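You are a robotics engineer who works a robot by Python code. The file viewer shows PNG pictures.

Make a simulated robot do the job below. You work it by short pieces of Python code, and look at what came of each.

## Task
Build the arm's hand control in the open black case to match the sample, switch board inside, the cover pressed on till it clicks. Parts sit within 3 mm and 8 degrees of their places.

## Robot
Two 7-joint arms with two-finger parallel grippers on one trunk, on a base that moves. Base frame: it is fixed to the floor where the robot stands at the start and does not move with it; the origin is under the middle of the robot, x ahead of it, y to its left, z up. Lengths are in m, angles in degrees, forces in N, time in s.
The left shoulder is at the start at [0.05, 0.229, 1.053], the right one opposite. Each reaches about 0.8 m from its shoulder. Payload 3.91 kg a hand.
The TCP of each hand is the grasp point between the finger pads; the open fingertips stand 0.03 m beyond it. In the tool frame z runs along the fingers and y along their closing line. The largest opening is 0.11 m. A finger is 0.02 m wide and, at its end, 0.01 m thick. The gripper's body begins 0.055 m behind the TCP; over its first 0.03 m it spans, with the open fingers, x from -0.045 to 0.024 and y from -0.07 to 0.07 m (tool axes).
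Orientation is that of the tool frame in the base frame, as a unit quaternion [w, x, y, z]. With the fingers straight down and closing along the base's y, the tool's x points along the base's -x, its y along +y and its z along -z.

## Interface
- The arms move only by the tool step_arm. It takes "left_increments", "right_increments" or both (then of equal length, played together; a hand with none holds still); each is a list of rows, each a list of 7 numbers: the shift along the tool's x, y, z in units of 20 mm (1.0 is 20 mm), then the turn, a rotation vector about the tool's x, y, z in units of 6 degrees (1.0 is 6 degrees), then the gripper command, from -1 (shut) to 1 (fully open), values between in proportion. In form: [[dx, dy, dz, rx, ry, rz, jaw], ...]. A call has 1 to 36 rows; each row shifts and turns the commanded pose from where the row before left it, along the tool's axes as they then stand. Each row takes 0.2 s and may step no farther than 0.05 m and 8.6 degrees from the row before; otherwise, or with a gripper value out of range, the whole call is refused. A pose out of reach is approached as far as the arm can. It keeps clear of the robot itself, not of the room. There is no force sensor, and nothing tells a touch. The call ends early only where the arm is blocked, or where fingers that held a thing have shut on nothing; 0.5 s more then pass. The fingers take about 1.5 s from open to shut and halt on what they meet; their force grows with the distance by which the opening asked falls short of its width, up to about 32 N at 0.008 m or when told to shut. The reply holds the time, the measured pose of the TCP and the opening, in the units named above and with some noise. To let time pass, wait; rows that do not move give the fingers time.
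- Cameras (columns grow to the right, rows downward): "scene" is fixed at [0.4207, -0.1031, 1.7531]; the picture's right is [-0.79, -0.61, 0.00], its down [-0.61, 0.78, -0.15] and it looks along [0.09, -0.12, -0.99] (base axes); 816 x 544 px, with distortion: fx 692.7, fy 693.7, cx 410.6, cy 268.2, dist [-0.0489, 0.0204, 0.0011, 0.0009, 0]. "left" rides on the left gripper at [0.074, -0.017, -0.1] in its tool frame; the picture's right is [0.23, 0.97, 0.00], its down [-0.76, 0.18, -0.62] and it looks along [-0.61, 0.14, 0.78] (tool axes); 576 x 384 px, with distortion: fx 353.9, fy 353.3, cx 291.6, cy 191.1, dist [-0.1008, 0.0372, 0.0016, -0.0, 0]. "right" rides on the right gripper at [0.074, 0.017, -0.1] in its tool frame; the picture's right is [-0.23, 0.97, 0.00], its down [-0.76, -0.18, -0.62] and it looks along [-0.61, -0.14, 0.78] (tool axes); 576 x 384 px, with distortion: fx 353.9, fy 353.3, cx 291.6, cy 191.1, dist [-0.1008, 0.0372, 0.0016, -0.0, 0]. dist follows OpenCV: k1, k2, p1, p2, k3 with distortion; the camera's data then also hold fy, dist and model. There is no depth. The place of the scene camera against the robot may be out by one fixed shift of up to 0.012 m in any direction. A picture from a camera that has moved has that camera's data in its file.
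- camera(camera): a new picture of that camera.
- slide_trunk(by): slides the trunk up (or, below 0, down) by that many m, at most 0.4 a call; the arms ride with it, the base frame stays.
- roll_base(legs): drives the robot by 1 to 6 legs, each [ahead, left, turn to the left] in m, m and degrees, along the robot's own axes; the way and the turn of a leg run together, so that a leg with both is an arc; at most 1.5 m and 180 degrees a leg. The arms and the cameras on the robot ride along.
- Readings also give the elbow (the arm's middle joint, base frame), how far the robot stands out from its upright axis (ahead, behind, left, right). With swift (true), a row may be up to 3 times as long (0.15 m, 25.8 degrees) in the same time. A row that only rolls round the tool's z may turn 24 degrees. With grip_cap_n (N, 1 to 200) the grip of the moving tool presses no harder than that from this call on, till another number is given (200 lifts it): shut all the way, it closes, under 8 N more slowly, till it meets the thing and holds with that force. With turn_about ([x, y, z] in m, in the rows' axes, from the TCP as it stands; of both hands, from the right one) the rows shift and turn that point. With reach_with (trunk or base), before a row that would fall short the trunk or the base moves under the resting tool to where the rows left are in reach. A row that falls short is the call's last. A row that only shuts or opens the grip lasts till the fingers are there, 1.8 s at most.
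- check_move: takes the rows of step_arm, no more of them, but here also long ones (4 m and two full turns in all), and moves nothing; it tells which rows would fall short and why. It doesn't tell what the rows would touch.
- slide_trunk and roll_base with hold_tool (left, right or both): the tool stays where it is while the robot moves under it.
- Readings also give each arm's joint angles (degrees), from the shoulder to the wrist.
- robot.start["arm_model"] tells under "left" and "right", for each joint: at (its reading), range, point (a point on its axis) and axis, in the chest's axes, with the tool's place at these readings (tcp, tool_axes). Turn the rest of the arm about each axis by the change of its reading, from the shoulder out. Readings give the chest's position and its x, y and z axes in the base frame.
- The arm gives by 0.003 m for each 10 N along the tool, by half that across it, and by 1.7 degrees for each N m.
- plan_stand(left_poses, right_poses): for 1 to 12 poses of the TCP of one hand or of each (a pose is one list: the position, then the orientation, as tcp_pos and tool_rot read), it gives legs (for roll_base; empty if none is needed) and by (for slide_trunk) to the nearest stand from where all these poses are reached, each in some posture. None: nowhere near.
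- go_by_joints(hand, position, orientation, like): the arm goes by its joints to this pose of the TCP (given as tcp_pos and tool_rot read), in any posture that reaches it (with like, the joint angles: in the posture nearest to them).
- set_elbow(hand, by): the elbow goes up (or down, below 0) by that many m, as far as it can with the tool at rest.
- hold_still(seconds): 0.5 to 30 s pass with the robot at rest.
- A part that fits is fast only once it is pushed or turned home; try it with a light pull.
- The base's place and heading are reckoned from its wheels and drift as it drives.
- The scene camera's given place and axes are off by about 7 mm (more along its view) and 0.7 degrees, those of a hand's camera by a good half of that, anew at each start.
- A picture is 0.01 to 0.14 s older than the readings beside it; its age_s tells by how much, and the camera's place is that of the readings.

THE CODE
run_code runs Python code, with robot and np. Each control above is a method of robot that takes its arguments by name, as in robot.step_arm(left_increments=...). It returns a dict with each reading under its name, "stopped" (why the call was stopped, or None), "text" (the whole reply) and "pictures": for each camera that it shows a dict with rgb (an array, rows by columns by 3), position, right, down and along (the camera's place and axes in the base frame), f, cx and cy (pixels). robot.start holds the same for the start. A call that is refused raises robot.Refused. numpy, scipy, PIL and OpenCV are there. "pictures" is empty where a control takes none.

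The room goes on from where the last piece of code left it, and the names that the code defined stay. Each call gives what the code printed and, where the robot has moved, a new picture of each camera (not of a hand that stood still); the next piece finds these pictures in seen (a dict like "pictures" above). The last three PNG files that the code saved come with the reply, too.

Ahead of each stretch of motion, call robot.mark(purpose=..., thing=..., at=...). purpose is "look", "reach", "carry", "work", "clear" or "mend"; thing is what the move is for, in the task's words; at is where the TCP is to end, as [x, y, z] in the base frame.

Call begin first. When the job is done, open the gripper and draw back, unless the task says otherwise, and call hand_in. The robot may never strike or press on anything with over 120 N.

Request:
begin()

```text
The code runs in /workdir/runs/start0.
clock: 0.0
left_tcp_pos: [0.3519, -0.0288, 1.0886]
left_tool_rot: [0.001, 0.0, 1.0, 0.0]
left_gripper_width: 0.1098
left_joint angles: [108.8, 6.6, -68.4, 90.8, -69.6, 112.2, -88.1]
left_elbow: [0.3398, 0.2434, 1.1595]
right_tcp_pos: [0.2858, -0.3022, 1.108]
right_tool_rot: [0.0, 0.001, 1.0, 0.0]
right_gripper_width: 0.1099
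right_joint angles: [-0.4, 119.6, 37.4, 118.0, -45.6, 103.2, -136.2]
right_elbow: [0.0648, -0.4928, 1.2148]
trunk travel left (down, up): [-0.273, 0.23]
robot x, y, heading: [0.0022, 0.0003, -0.1]
stands out: [0.41, 0.295, 0.306, 0.566]
chest position: [0.0004, 0.0001, 1.0531]
chest axes: [[1.0, 0.0, 0.0], [0.0, 1.0, 0.0], [0.0, 0.0, 1.0]]
at 0 s; pictures: scene, right, left
```

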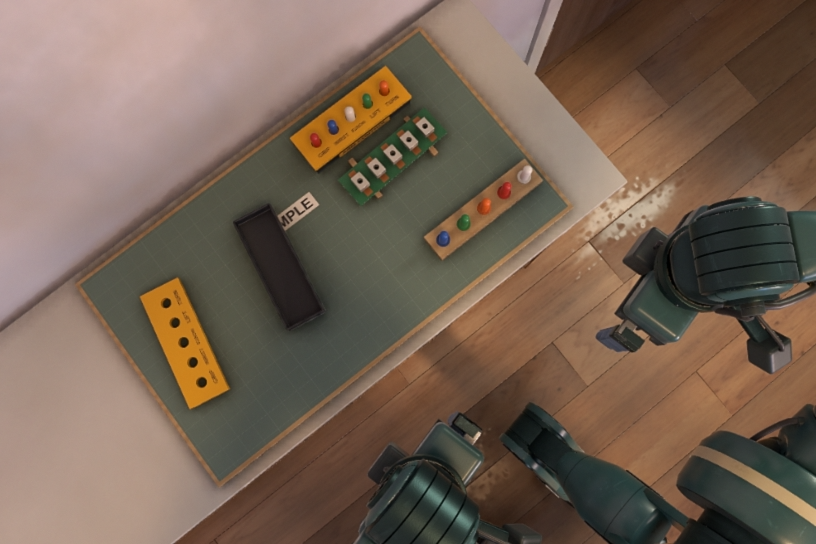

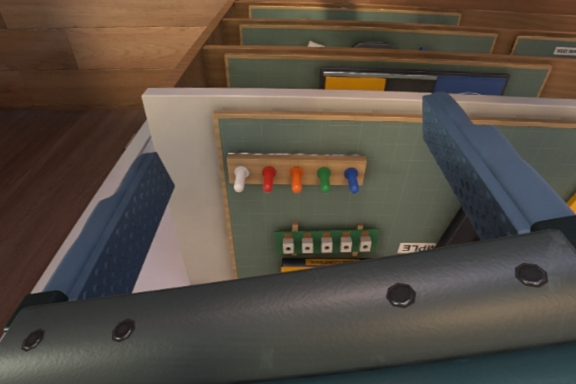

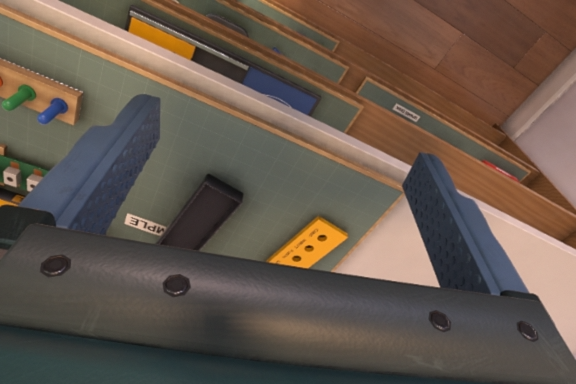

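```python
import cv2, json
from PIL import Image
S=robot.start
print(S.keys())
for k,p in S['pictures'].items():
    print(k,{a:(b if a!='rgb' else b.shape) for a,b in p.items()})
print(S['arm_model'])
def crop(p,box,s,name):
    im=Image.fromarray(p['rgb'] if isinstance(p,dict) else p).crop(box)
    im=im.resize((int(im.width*s),int(im.height*s)),Image.BICUBIC); im.save(name)
sc=S['pictures']['scene']
crop(sc,(270,50,560,280),4,'a.png')
crop(sc,(120,180,350,420),4,'b.png')
crop(S['pictures']['right'],(200,130,480,290),4,'c.png')
```

```text
dict_keys(['stopped', 'text', 'clock', 'left_tcp_pos', 'left_tool_rot', 'left_gripper_width', 'left_joint angles', 'left_elbow', 'right_tcp_pos', 'right_tool_rot', 'right_gripper_width', 'right_joint angles', 'right_elbow', 'trunk travel left (down, up)', 'robot x, y, heading', 'stands out', 'chest position', 'chest axes', 'pictures', 'arm_model'])
scene {'position': array([ 0.4207, -0.1031,  1.7531]), 'right': array([-0.7905, -0.6125,  0.    ]), 'down': array([-0.6052,  0.7811, -0.1536]), 'along': array([ 0.0941, -0.1214, -0.9881]), 'f': 692.7, 'cx': 410.6, 'cy': 268.2, 'fy': 693.7, 'dist': array([-0.0489,  0.0204,  0.0011,  0.0009,  0.    ]), 'model': 'radial', 'age_s': 0.097, 'rgb': (544, 816, 3)}
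right {'position': array([ 0.2128, -0.2853,  1.2071]), 'right': array([ 2.273e-01,  9.739e-01, -5.000e-04]), 'down': array([ 0.7616, -0.1774,  0.6232]), 'along': array([ 0.6068, -0.142 , -0.7821]), 'f': 353.9, 'cx': 291.6, 'cy': 191.1, 'fy': 353.3, 'dist': array([-0.1008,  0.0372,  0.0016, -0.    ,  0.    ]), 'model': 'radial', 'age_s': 0.041, 'rgb': (384, 576, 3)}
left {'position': array([ 0.2786, -0.0474,  1.19  ]), 'right': array([-0.228 ,  0.9736, -0.0017]), 'down': array([0.7603, 0.1792, 0.6244]), 'along': array([ 0.6083,  0.1411, -0.7811]), 'f': 353.9, 'cx': 291.6, 'cy': 191.1, 'fy': 353.3, 'dist': array([-0.1008,  0.0372,  0.0016, -0.    ,  0.    ]), 'model': 'radial', 'age_s': 0.046, 'rgb': (384, 576, 3)}
{'left': {'at': [108.76, 6.55, -68.4, 90.77, -69.58, 112.24, -88.14], 'range': [[-66.0, 170.0], [-23.0, 147.0], [-147.0, 147.0], [2.0, 144.0], [-164.0, 164.0], [-115.0, 115.0], [-172.0, 172.0]], 'point': [[0.05, 0.1646, 0.0], [0.05, 0.229, 0.0], [0.1375, 0.2396, 0.0297], [0.3413, 0.2459, 0.1067], [0.3571, 0.1591, 0.1495], [0.3509, -0.0296, 0.2267], [0.351, -0.0296, 0.1717]], 'axis': [[0.0, -1.0, 0.0], [-0.3216, 0.0, 0.9469], [-0.9407, -0.1141, -0.3195], [0.3388, -0.3658, -0.8668], [0.0306, 0.9251, -0.3784], [0.9995, -0.0324, 0.0018], [-0.0018, -0.0001, 1.0]], 'slides': [False, False, False, False, False, False, False], 'tcp': [0.3512, -0.0296, 0.0367], 'tool_axes': [[-1.0, -0.0001, -0.0018], [-0.0001, 1.0, 0.0001], [0.0018, 0.0001, -1.0]]}, 'right': {'at': [-0.37, 119.59, 37.35, 118.02, -45.59, 103.24, -136.17], 'range': [[-66.0, 170.0], [-23.0, 147.0], [-147.0, 147.0], [2.0, 144.0], [-164.0, 164.0], [-115.0, 115.0], [-172.0, 172.0]], 'point': [[0.05, -0.1646, 0.0], [0.05, -0.229, 0.0], [0.0503, -0.3099, 0.0459], [0.067, -0.4926, 0.1635], [0.142, -0.4405, 0.1992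], [0.2855, -0.3032, 0.2459], [0.2855, -0.3032, 0.1909]], 'axis': [[0.0, -1.0, 0.0], [-1.0, 0.0, 0.0064], [0.0032, -0.8696, 0.4938], [-0.6022, 0.3925, 0.6952], [0.7032, 0.673, 0.2292], [-0.6913, 0.7225, -0.0002], [0.0003, 0.0, -1.0]], 'slides': [False, False, False, False, False, False, False], 'tcp': [0.2855, -0.3032, 0.0559], 'tool_axes': [[-1.0, 0.0017, -0.0003], [0.0017, 1.0, 0.0], [0.0003, 0.0, -1.0]]}}
at 0 s; pictures: a.png, b.png, c.png
```

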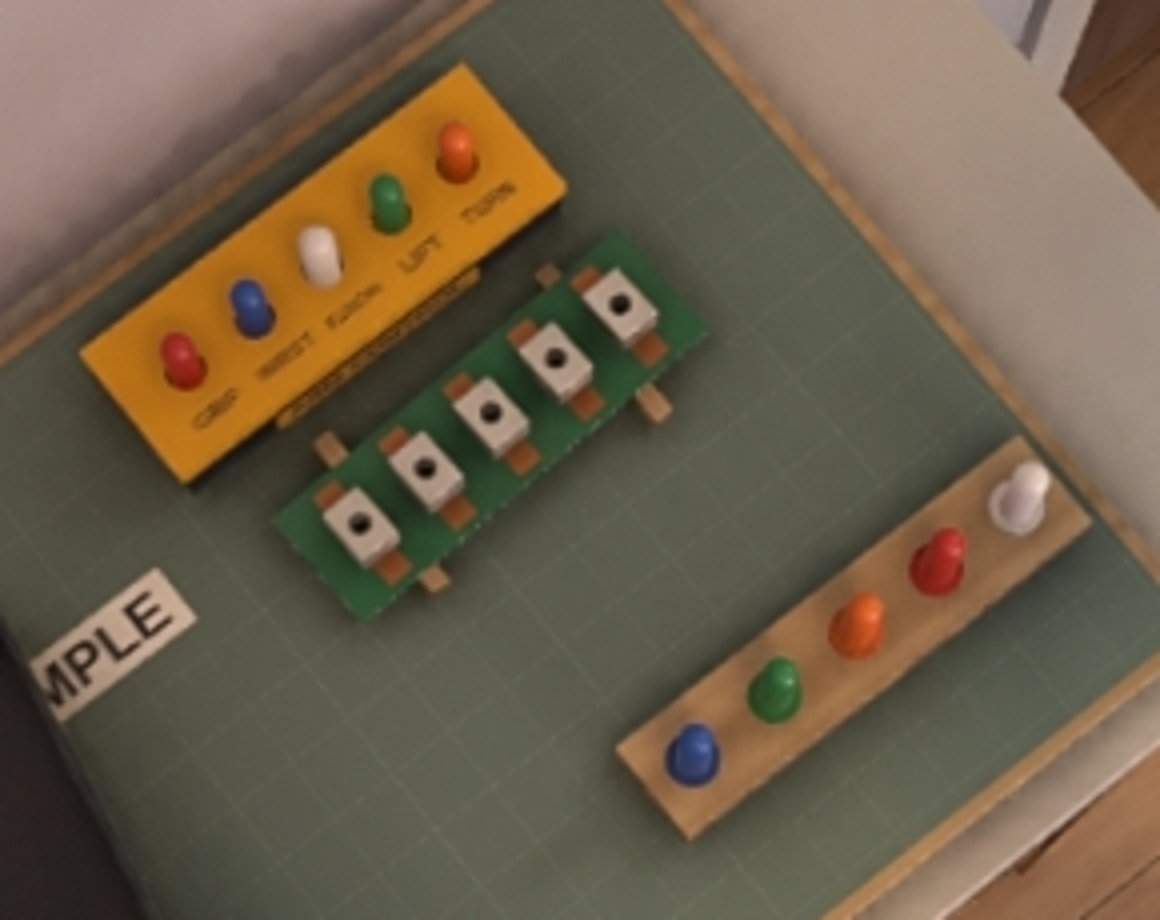

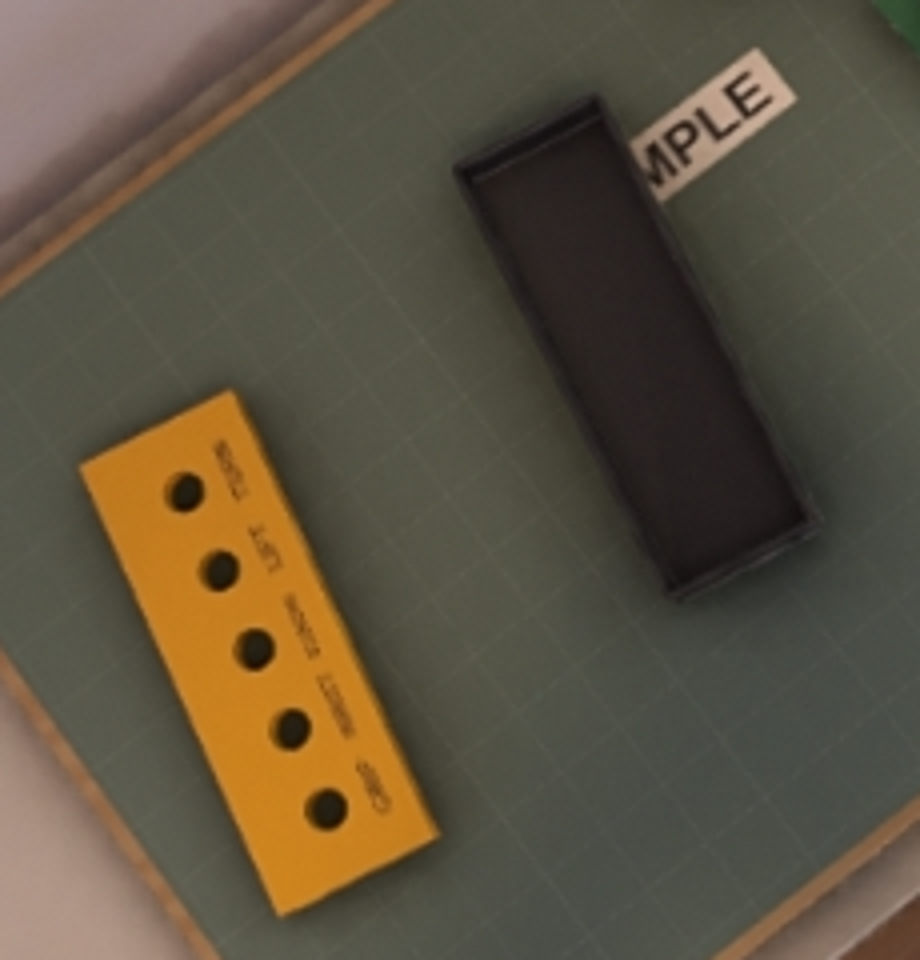

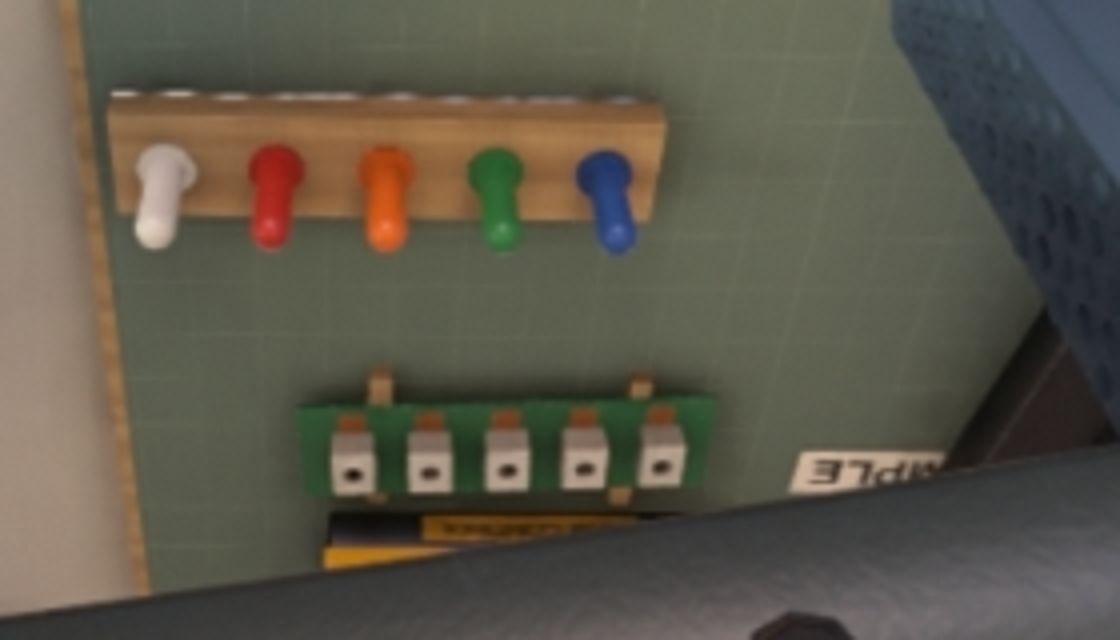

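```python
from scipy.spatial.transform import Rotation as Rot
def K(p): return np.array([[p['f'],0,p['cx']],[0,p.get('fy',p['f']),p['cy']],[0,0,1.]])
def Rc(p):
    M=np.array([p['right'],p['down'],p['along']]).T
    u,s,vt=np.linalg.svd(M); return u@vt
def ray(p,uv):
    n=cv2.undistortPointsIter(np.array([[uv]],float),K(p),np.array(p['dist'],float),None,None,(3,100,1e-9))[0,0]
    d=Rc(p)@np.array([n[0],n[1],1]); return np.array(p['position'],float),d/np.linalg.norm(d)
def onz(p,uv,z):
    o,d=ray(p,uv); return o+d*(z-o[2])/d[2]
def proj(p,X):
    X=np.atleast_2d(np.array(X,float)); c=(X-p['position'])@Rc(p)
    uv,_=cv2.projectPoints(c,np.zeros(3),np.zeros(3),K(p),np.array(p['dist'],float)); return uv[:,0]
def tri(obs):
    A=np.zeros((3,3));b=np.zeros(3);rs=[]
    for p,uv in obs:
        o,d=ray(p,uv);M=np.eye(3)-np.outer(d,d);A+=M;b+=M@o;rs.append((o,M))
    X=np.linalg.solve(A,b); return X,[round(float(np.linalg.norm(M@(X-o)))*1000,1) for o,M in rs]
np.set_printoptions(precision=4,suppress=True)
r0=S['pictures']['right'];l0=S['pictures']['left']
A=lambda x,y:(270+x/4-.5,50+y/4-.5)
B=lambda x,y:(120+x/4-.5,180+y/4-.5)
C=lambda x,y:(200+x/4-.5,130+y/4-.5)
for n,a,c in [('h1',(360,524),(661,467)),('h2',(425,469),(584,469)),('h3',(490,413),(507,471)),('h4',(555,358),(430,473)),('h5',(620,304),(353,474)),
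 ('lab1',(197,617),(802,451)),('lab2',(160,569),(790,492)),('brd',(365,623),(717,395)),('brd2',(709,332),(298,407)),('blue tip',(697,738),(617,238)),('white tip',(1033,475),(155,231)),('rack',(616,749),(652,219)),('rack2',(1019,436),(119,213)),('rack3',(690,839),(667,124))]:
    print(n,*tri([(sc,A(*a)),(r0,C(*c))]))
print('mat corner',tri([(sc,(571,208)),(r0,(214,112))]))
print('table corner',tri([(sc,(627,180)),(r0,(143,94))]))
crop(l0,(110,150,370,290),4,'a.png')
crop(sc,(280,55,420,185),8,'b.png')
crop(r0,(200,0,576,130),3,'c.png')
```

```text
h1 [ 0.6384 -0.2685  0.8311] [1.2, 1.2]
h2 [ 0.6331 -0.2979  0.8304] [1.0, 1.0]
h3 [ 0.628  -0.3276  0.8298] [1.1, 1.1]
h4 [ 0.6225 -0.3572  0.8295] [1.0, 1.0]
h5 [ 0.6168 -0.3869  0.8288] [1.0, 1.0]
lab1 [ 0.6674 -0.2103  0.8097] [2.1, 2.1]
lab2 [ 0.6881 -0.2161  0.8125] [1.4, 1.4]
brd [ 0.6177 -0.2434  0.8181] [2.1, 2.1]
brd2 [ 0.5884 -0.4021  0.8159] [0.9, 0.9]
blue tip [ 0.4986 -0.2737  0.8586] [2.1, 2.1]
white tip [ 0.4649 -0.4154  0.8551] [1.8, 1.8]
rack [ 0.5209 -0.2599  0.8247] [2.5, 2.5]
rack2 [ 0.4788 -0.4366  0.8209] [1.1, 1.1]
rack3 [ 0.482  -0.2508  0.826 ] [2.2, 2.2]
mat corner (array([ 0.3846, -0.4283,  0.7943]), [0.9, 0.9])
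table corner (array([ 0.3442, -0.517 ,  0.7779]), [2.4, 2.4])
at 0 s; pictures: a.png, b.png, c.png
```

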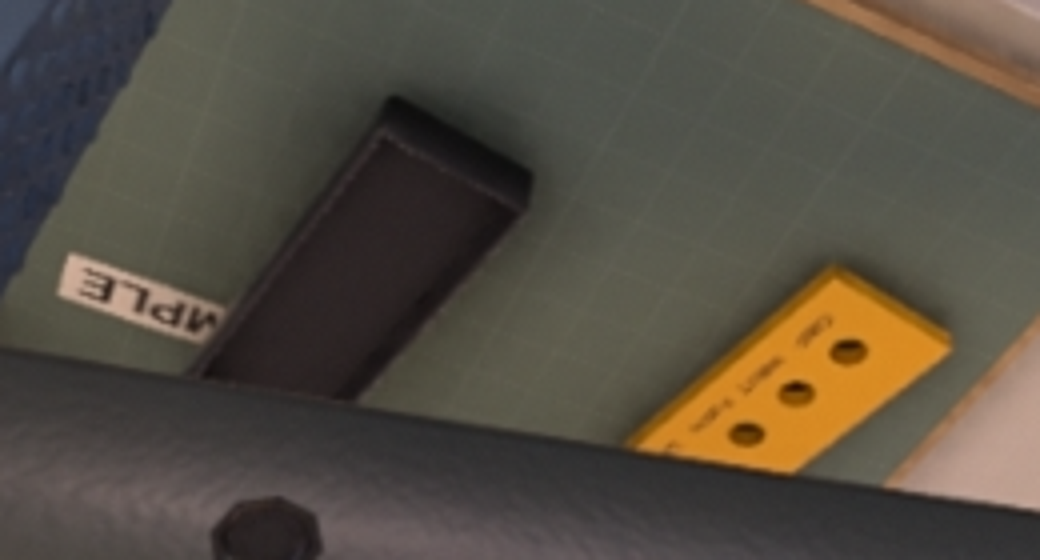

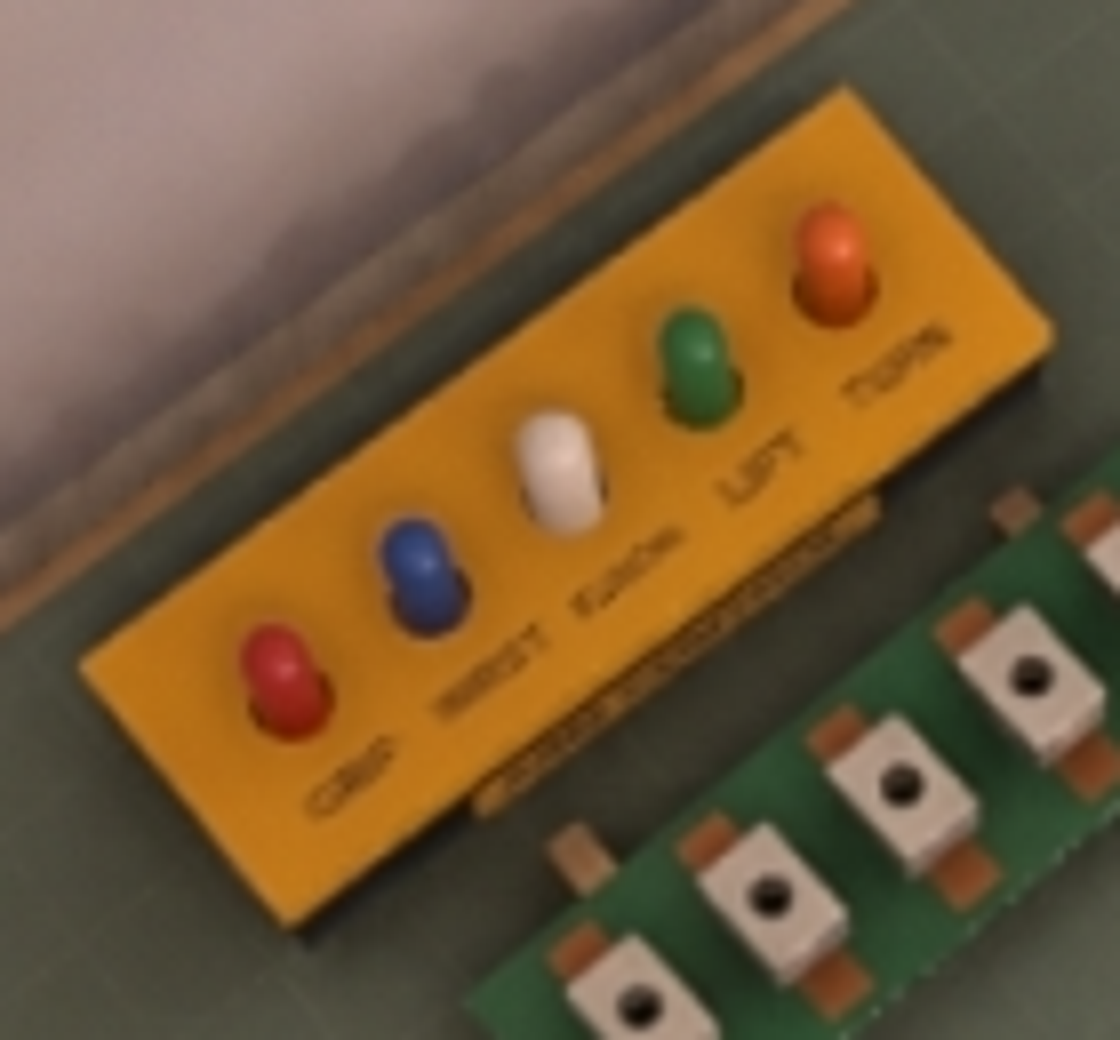

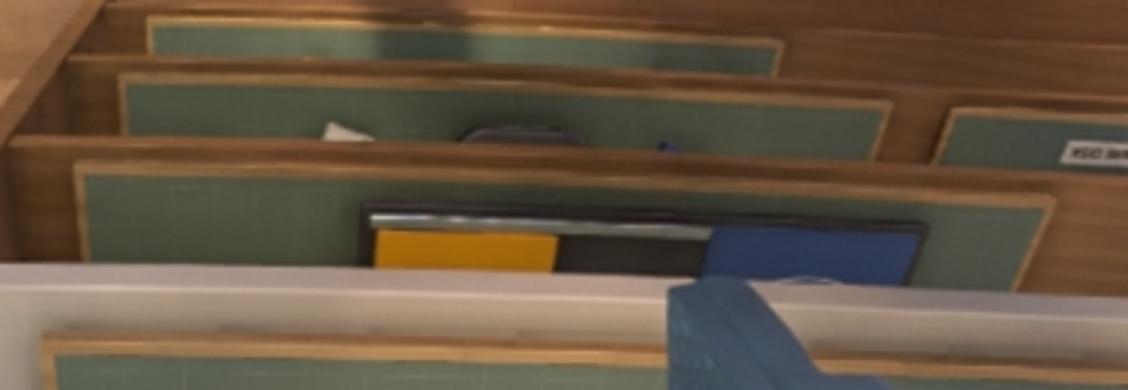

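```python
def snap(cam,n=4):
    ps=[robot.camera(camera=cam) for i in range(n)]
    p=dict(ps[-1]['pictures'][cam])
    p['rgb']=np.mean([q['pictures'][cam]['rgb'].astype(float) for q in ps],0).round().astype(np.uint8)
    for k in ['position','right','down','along']:
        p[k]=np.mean([q['pictures'][cam][k] for q in ps],0)
    p['raw']=[{k:v for k,v in q.items() if k!='pictures'} for q in ps]
    p['allpos']=np.array([q['pictures'][cam]['position'] for q in ps])
    return p
sc=snap('scene',8); r0=snap('right',6); l0=snap('left',6)
print(r0['raw'][0]); print(r0['allpos'])
D=lambda x,y:(110+x/4-.5,150+y/4-.5)
for n,b,d in [('cov1',(441,837),(839,275)),('cov2',(281,918),(952,346)),('hole1',(326,809),(848,351)),('hole2',(290,729),(797,393)),('hole3',(254,650),(746,434)),('case1',(822,524),(383,130)),('case2',(675,600),(527,208)),('lab1',(798,97),(69,253)),('lab2',(759,47),(57,295))]:
    print(n,*tri([(sc,B(*b)),(l0,D(*d))]))
print(tri([(r0,C(802,451)),(l0,D(69,253))]),tri([(r0,C(790,492)),(l0,D(57,295))]))
print('case',[onz(sc,B(*u),.83) for u in [(822,524),(675,600),(453,167),(599,92)]])
print('cover',[onz(sc,B(*u),.817) for u in [(441,837),(281,918),(78,466),(232,390)]])
def gam(p,g=0.5): 
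    a=p['rgb'] if isinstance(p,dict) else p
    return (255*(a/255.)**g).astype(np.uint8)
crop(gam(sc),(220,190,340,340),7,'a.png')
crop(gam(l0),(140,160,260,260),8,'b.png')
crop(sc,(325,95,460,215),8,'c.png')
```

```text
{'stopped': None, 'text': 'taken', 'taken': ''}
[[ 0.2128 -0.2853  1.2071]
 [ 0.2128 -0.2853  1.2071]
 [ 0.2128 -0.2853  1.2071]
 [ 0.2128 -0.2853  1.2071]
 [ 0.2128 -0.2853  1.2071]
 [ 0.2128 -0.2853  1.2071]]
cov1 [0.5982 0.0614 0.8293] [4.7, 4.7]
cov2 [0.6232 0.113  0.829 ] [3.3, 3.3]
hole1 [0.6347 0.0768 0.8284] [3.4, 3.4]
hole2 [0.6615 0.0645 0.8277] [3.5, 3.5]
hole3 [0.6881 0.0516 0.8281] [3.2, 3.2]
case1 [ 0.564  -0.0971  0.8359] [4.2, 4.2]
case2 [ 0.5863 -0.0478  0.8357] [3.9, 3.9]
lab1 [ 0.6689 -0.2096  0.8102] [3.1, 3.1]
lab2 [ 0.6906 -0.215   0.8119] [3.1, 3.1]
(array([ 0.6721, -0.2078,  0.8063]), [1.3, 1.3]) (array([ 0.6958, -0.2138,  0.8068]), [1.0, 1.0])
case [array([ 0.5641, -0.1012,  0.83  ]), array([ 0.587 , -0.0514,  0.83  ]), array([ 0.7409, -0.1188,  0.83  ]), array([ 0.7179, -0.1697,  0.83  ])]
cover [array([0.6014, 0.0589, 0.817 ]), array([0.6267, 0.1125, 0.817 ]), array([0.7806, 0.0401, 0.817 ]), array([ 0.7555, -0.0125,  0.817 ])]
at 0 s; pictures: a.png, b.png, c.png
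```

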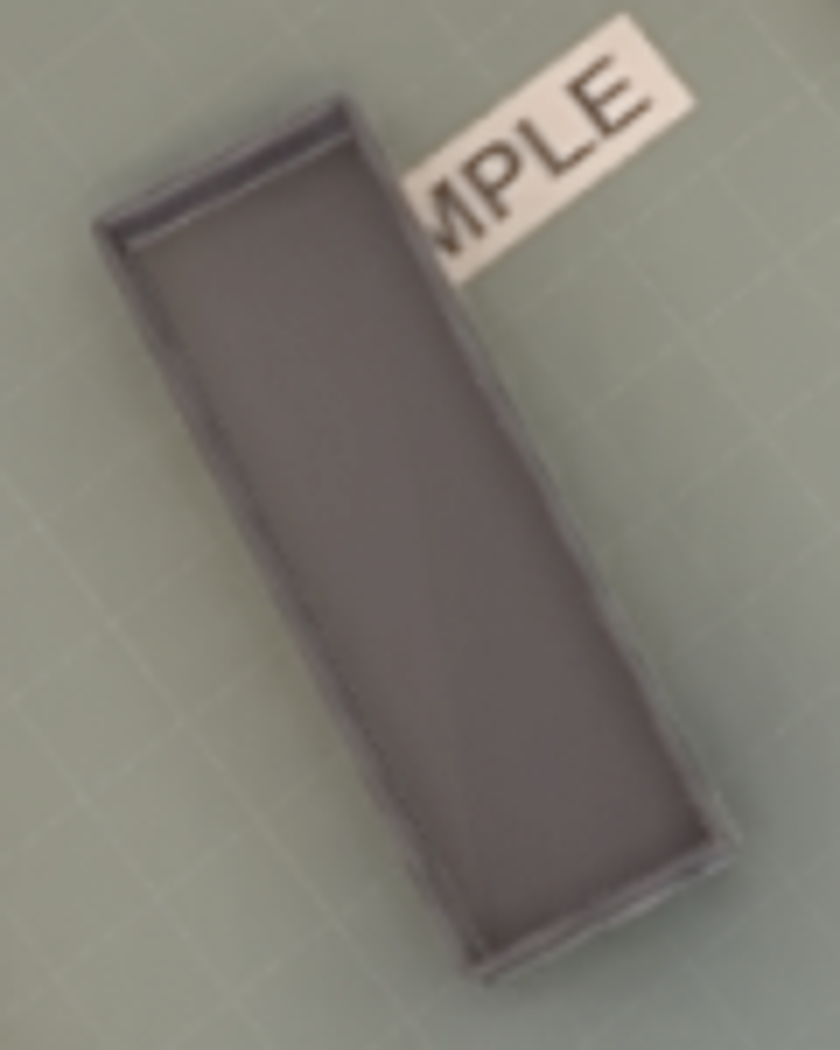

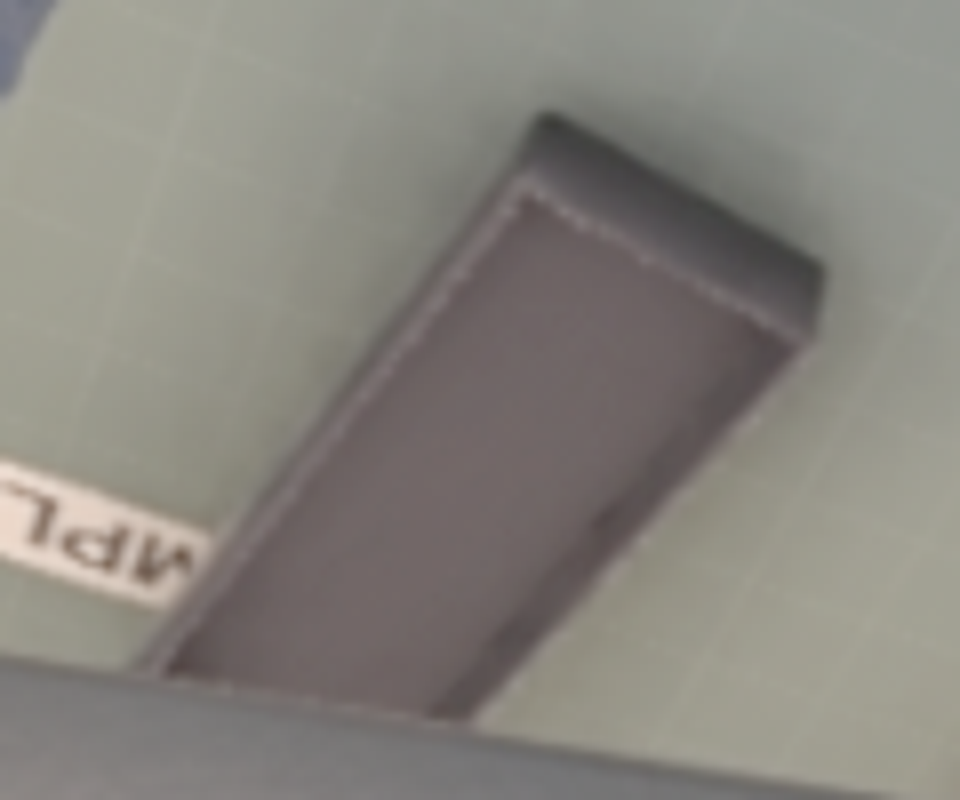

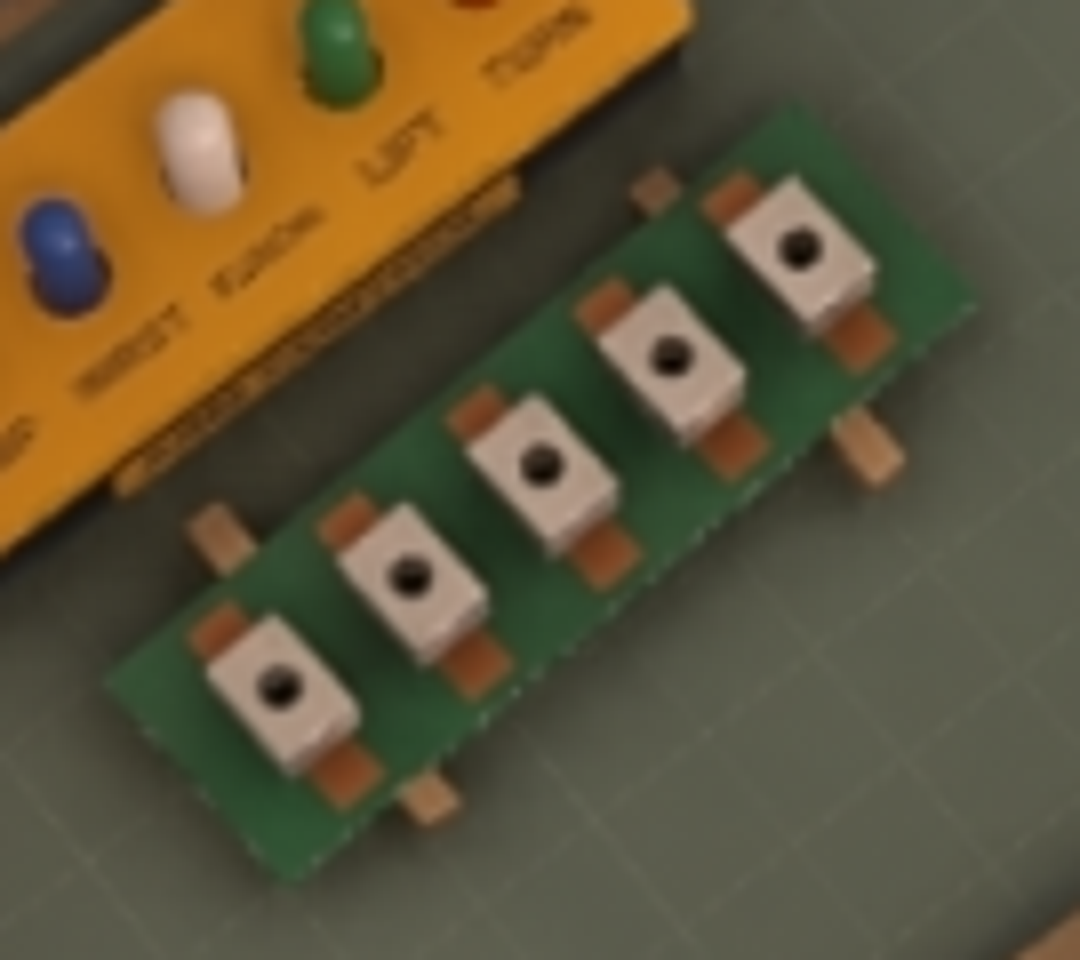

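```python
for z in (0.0,0.1,0.2,0.3): print(z,onz(sc,(501,440),z),onz(sc,(530,403),z))
print('edge',[onz(sc,u,.795) for u in [(627,180),(400,365),(175,543)]])
print('back edge',[onz(sc,u,.795) for u in [(0,330),(440,0)]])
def Ryaw(yaw,tilt=0):
    return Rot.from_euler('z',yaw,degrees=True)*Rot.from_quat([0,1,0,0])*Rot.from_euler('y',tilt,degrees=True)
def q_(R): q=R.as_quat(); return [q[3],q[0],q[1],q[2]]
def R_(q): return Rot.from_quat([q[1],q[2],q[3],q[0]])
def pose(p,yaw): return [float(v) for v in list(p)+q_(Ryaw(yaw))]
RP=[pose((.628,-.328,.845),-100),pose((.628,-.328,.95),-100),pose((.6525,-.11,.84),-24),pose((.71,-.135,.87),-24),pose((.71,-.135,.95),-24),pose((.597,-.086,.87),-24),pose((.465,-.415,.87),-24),pose((.5,-.274,.87),-24)]
LP=[pose((.691,.05,.84),155),pose((.691,.05,.97),155),pose((.6525,-.11,.86),-24),pose((.6525,-.11,.95),-24)]
print(robot.plan_stand(left_poses=LP,right_poses=RP))
```

```text
0.0 [ 0.1481 -0.1161  0.    ] [ 0.1446 -0.2324  0.    ]
0.1 [ 0.1636 -0.1153  0.1   ] [ 0.1604 -0.2251  0.1   ]
0.2 [ 0.1792 -0.1146  0.2   ] [ 0.1761 -0.2177  0.2   ]
0.3 [ 0.1947 -0.1138  0.3   ] [ 0.1919 -0.2103  0.3   ]
edge [array([ 0.3449, -0.5122,  0.795 ]), array([ 0.4413, -0.1059,  0.795 ]), array([0.5338, 0.2642, 0.795 ])]
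back edge [array([0.9142, 0.2012, 0.795 ]), array([ 0.7266, -0.5697,  0.795 ])]
{'stopped': None, 'text': 'legs: [[0.15, 0.0, 0.0]]\nby: 0.0', 'legs': [[0.15, 0.0, 0.0]], 'by': 0.0, 'pictures': {}}
at 0 s; pictures: scene
```

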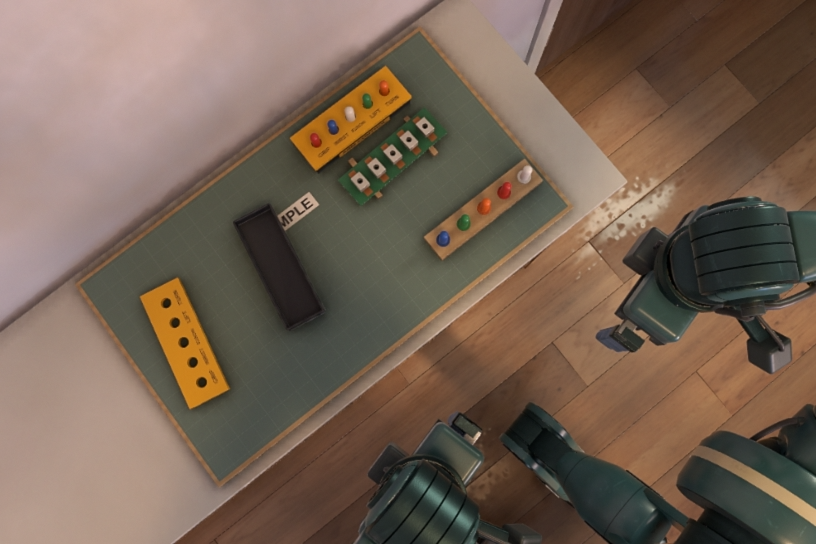

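```python
robot.mark(purpose="reach",thing="switch board",at=[0.446,-0.332,1.108])
st=robot.roll_base(legs=[[0.16,-0.03,0]])
print(st['text'])
```

```text
clock: 1.7
left_tcp_pos: [0.5108, -0.0584, 1.0892]
left_tool_rot: [0.001, -0.001, 1.0, 0.0]
left_gripper_width: 0.1098
left_joint angles: [108.8, 6.5, -68.4, 90.8, -69.6, 112.2, -88.1]
left_elbow: [0.5004, 0.2158, 1.1593]
right_tcp_pos: [0.4446, -0.3324, 1.1083]
right_tool_rot: [0.0, 0.0, 1.0, 0.0]
right_gripper_width: 0.1099
right_joint angles: [-0.4, 119.6, 37.4, 118.0, -45.6, 103.2, -136.2]
right_elbow: [0.2247, -0.5205, 1.2168]
trunk travel left (down, up): [-0.273, 0.23]
robot x, y, heading: [0.1594, -0.0275, 0.0]
stands out: [0.41, 0.295, 0.306, 0.566]
chest position: [0.1583, -0.03, 1.0515]
chest axes: [[1.0, 0.0022, -0.0003], [-0.0022, 1.0, 0.0], [0.0003, 0.0, 1.0]]
at 2 s; pictures: scene, right, left
```

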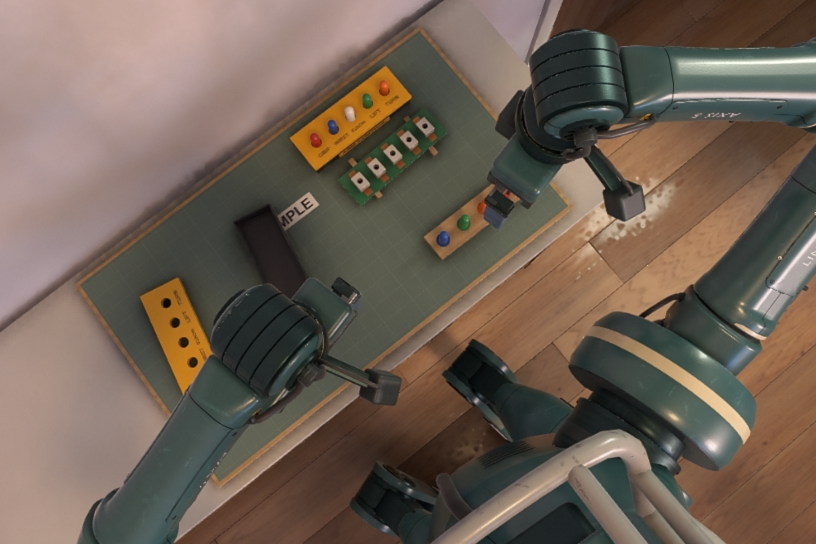

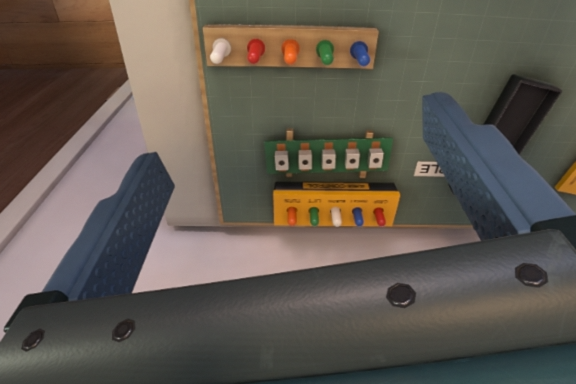

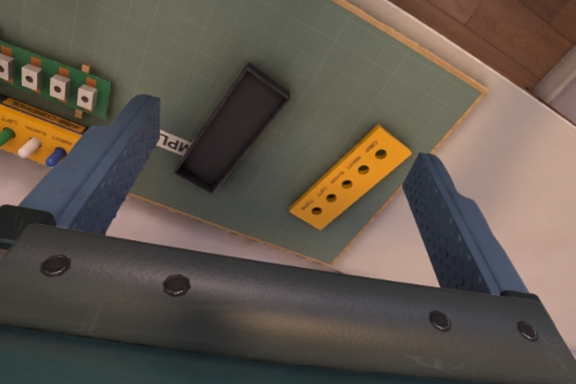

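```python
r1=snap('right',6); l1=snap('left',6); r1['st']=st; l1['st']=st
crop(r1,(255,120,415,240),7,'a.png')
crop(gam(r1),(470,60,576,170),8,'b.png')
crop(gam(l1,.6),(160,50,420,240),5,'c.png')
```

```text
at 2 s; pictures: a.png, b.png, c.png
```

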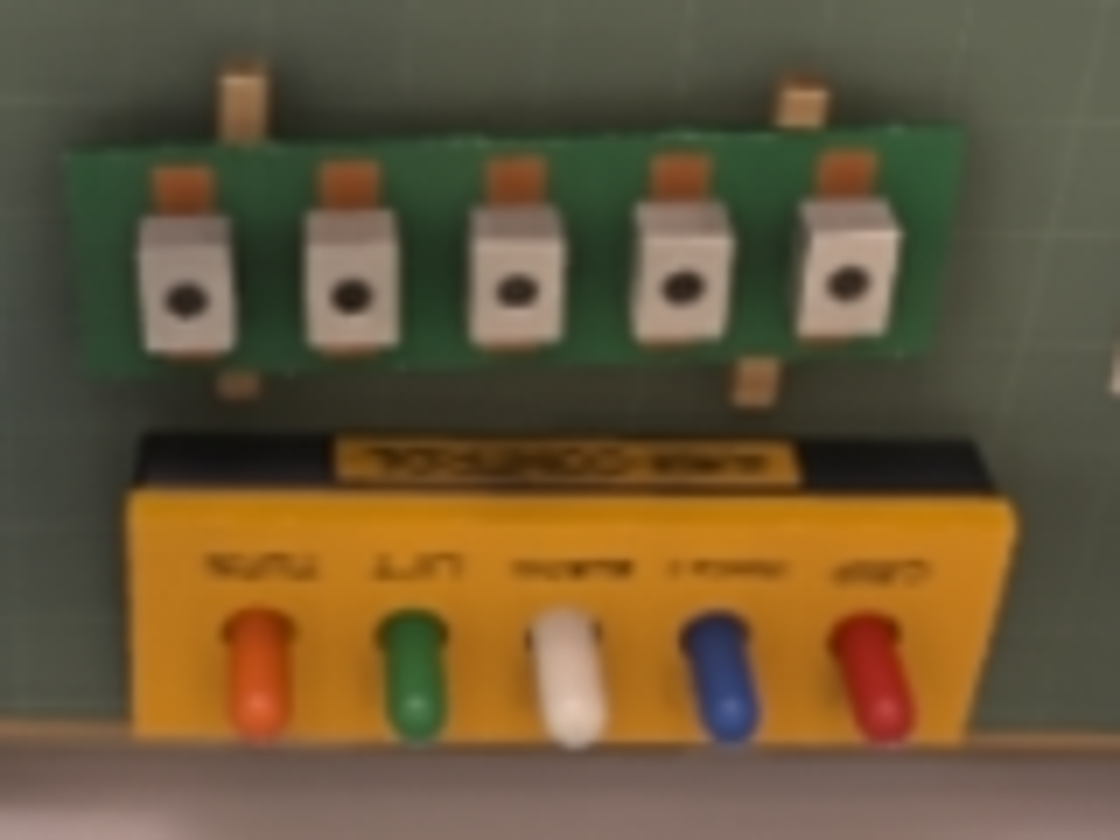

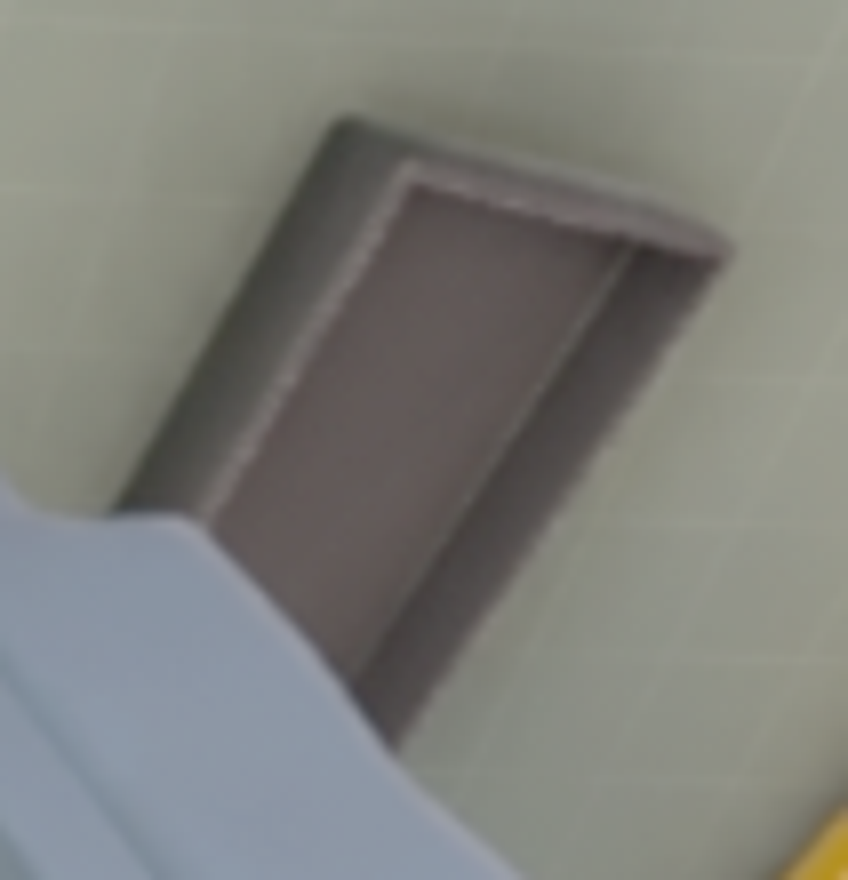

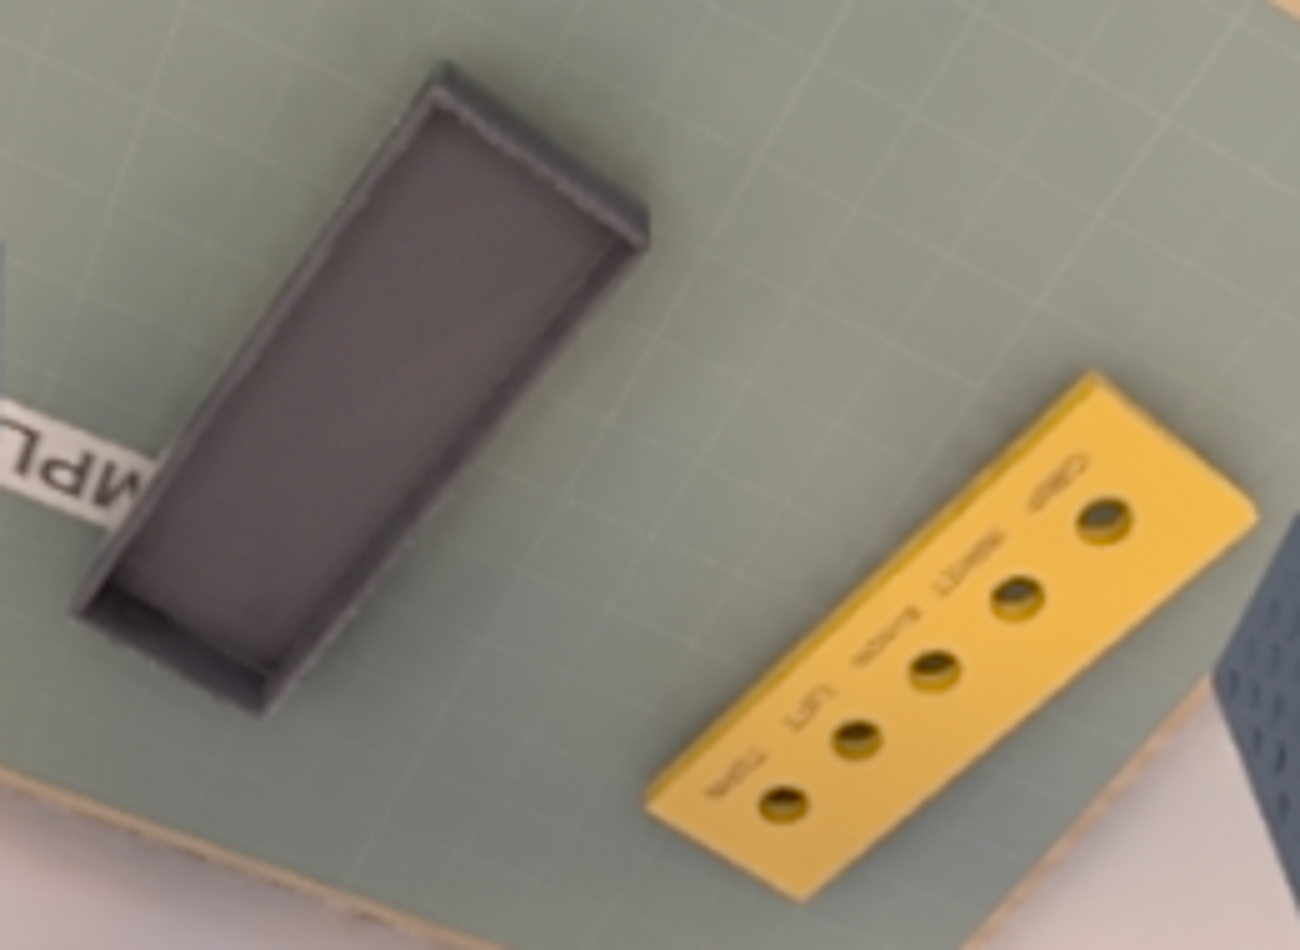

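```python
def camtool(hand):
    p=(r1 if hand=='right' else l1); s=p['st']
    R=R_(s[hand+'_tool_rot']).as_matrix()
    return R.T@(p['position']-s[hand+'_tcp_pos']), R.T@Rc(p)
print(camtool('right'),camtool('left'))
print({k:st[k] for k in ['right_tcp_pos','right_tool_rot']}, r1['position'], seen['right']['position'])
crop(gam(r1,.7),(400,80,576,260),6,'a.png')
crop(gam(r0,.7),(0,140,190,330),6,'b.png')
```

```text
(array([ 0.0735,  0.0171, -0.1002]), array([[-0.2266, -0.7615, -0.6073],
       [ 0.974 , -0.1779, -0.1403],
       [-0.0012, -0.6233,  0.782 ]])) (array([ 0.0745, -0.0182, -0.1004]), array([[ 0.2264, -0.7625, -0.6061],
       [ 0.974 ,  0.1769,  0.1413],
       [-0.0005, -0.6224,  0.7827]]))
{'right_tcp_pos': [0.4446, -0.3324, 1.1083], 'right_tool_rot': [0.0, 0.0, 1.0, 0.0]} [ 0.3711 -0.3153  1.2085] [ 0.3711 -0.3153  1.2085]
at 2 s; pictures: a.png, b.png
```

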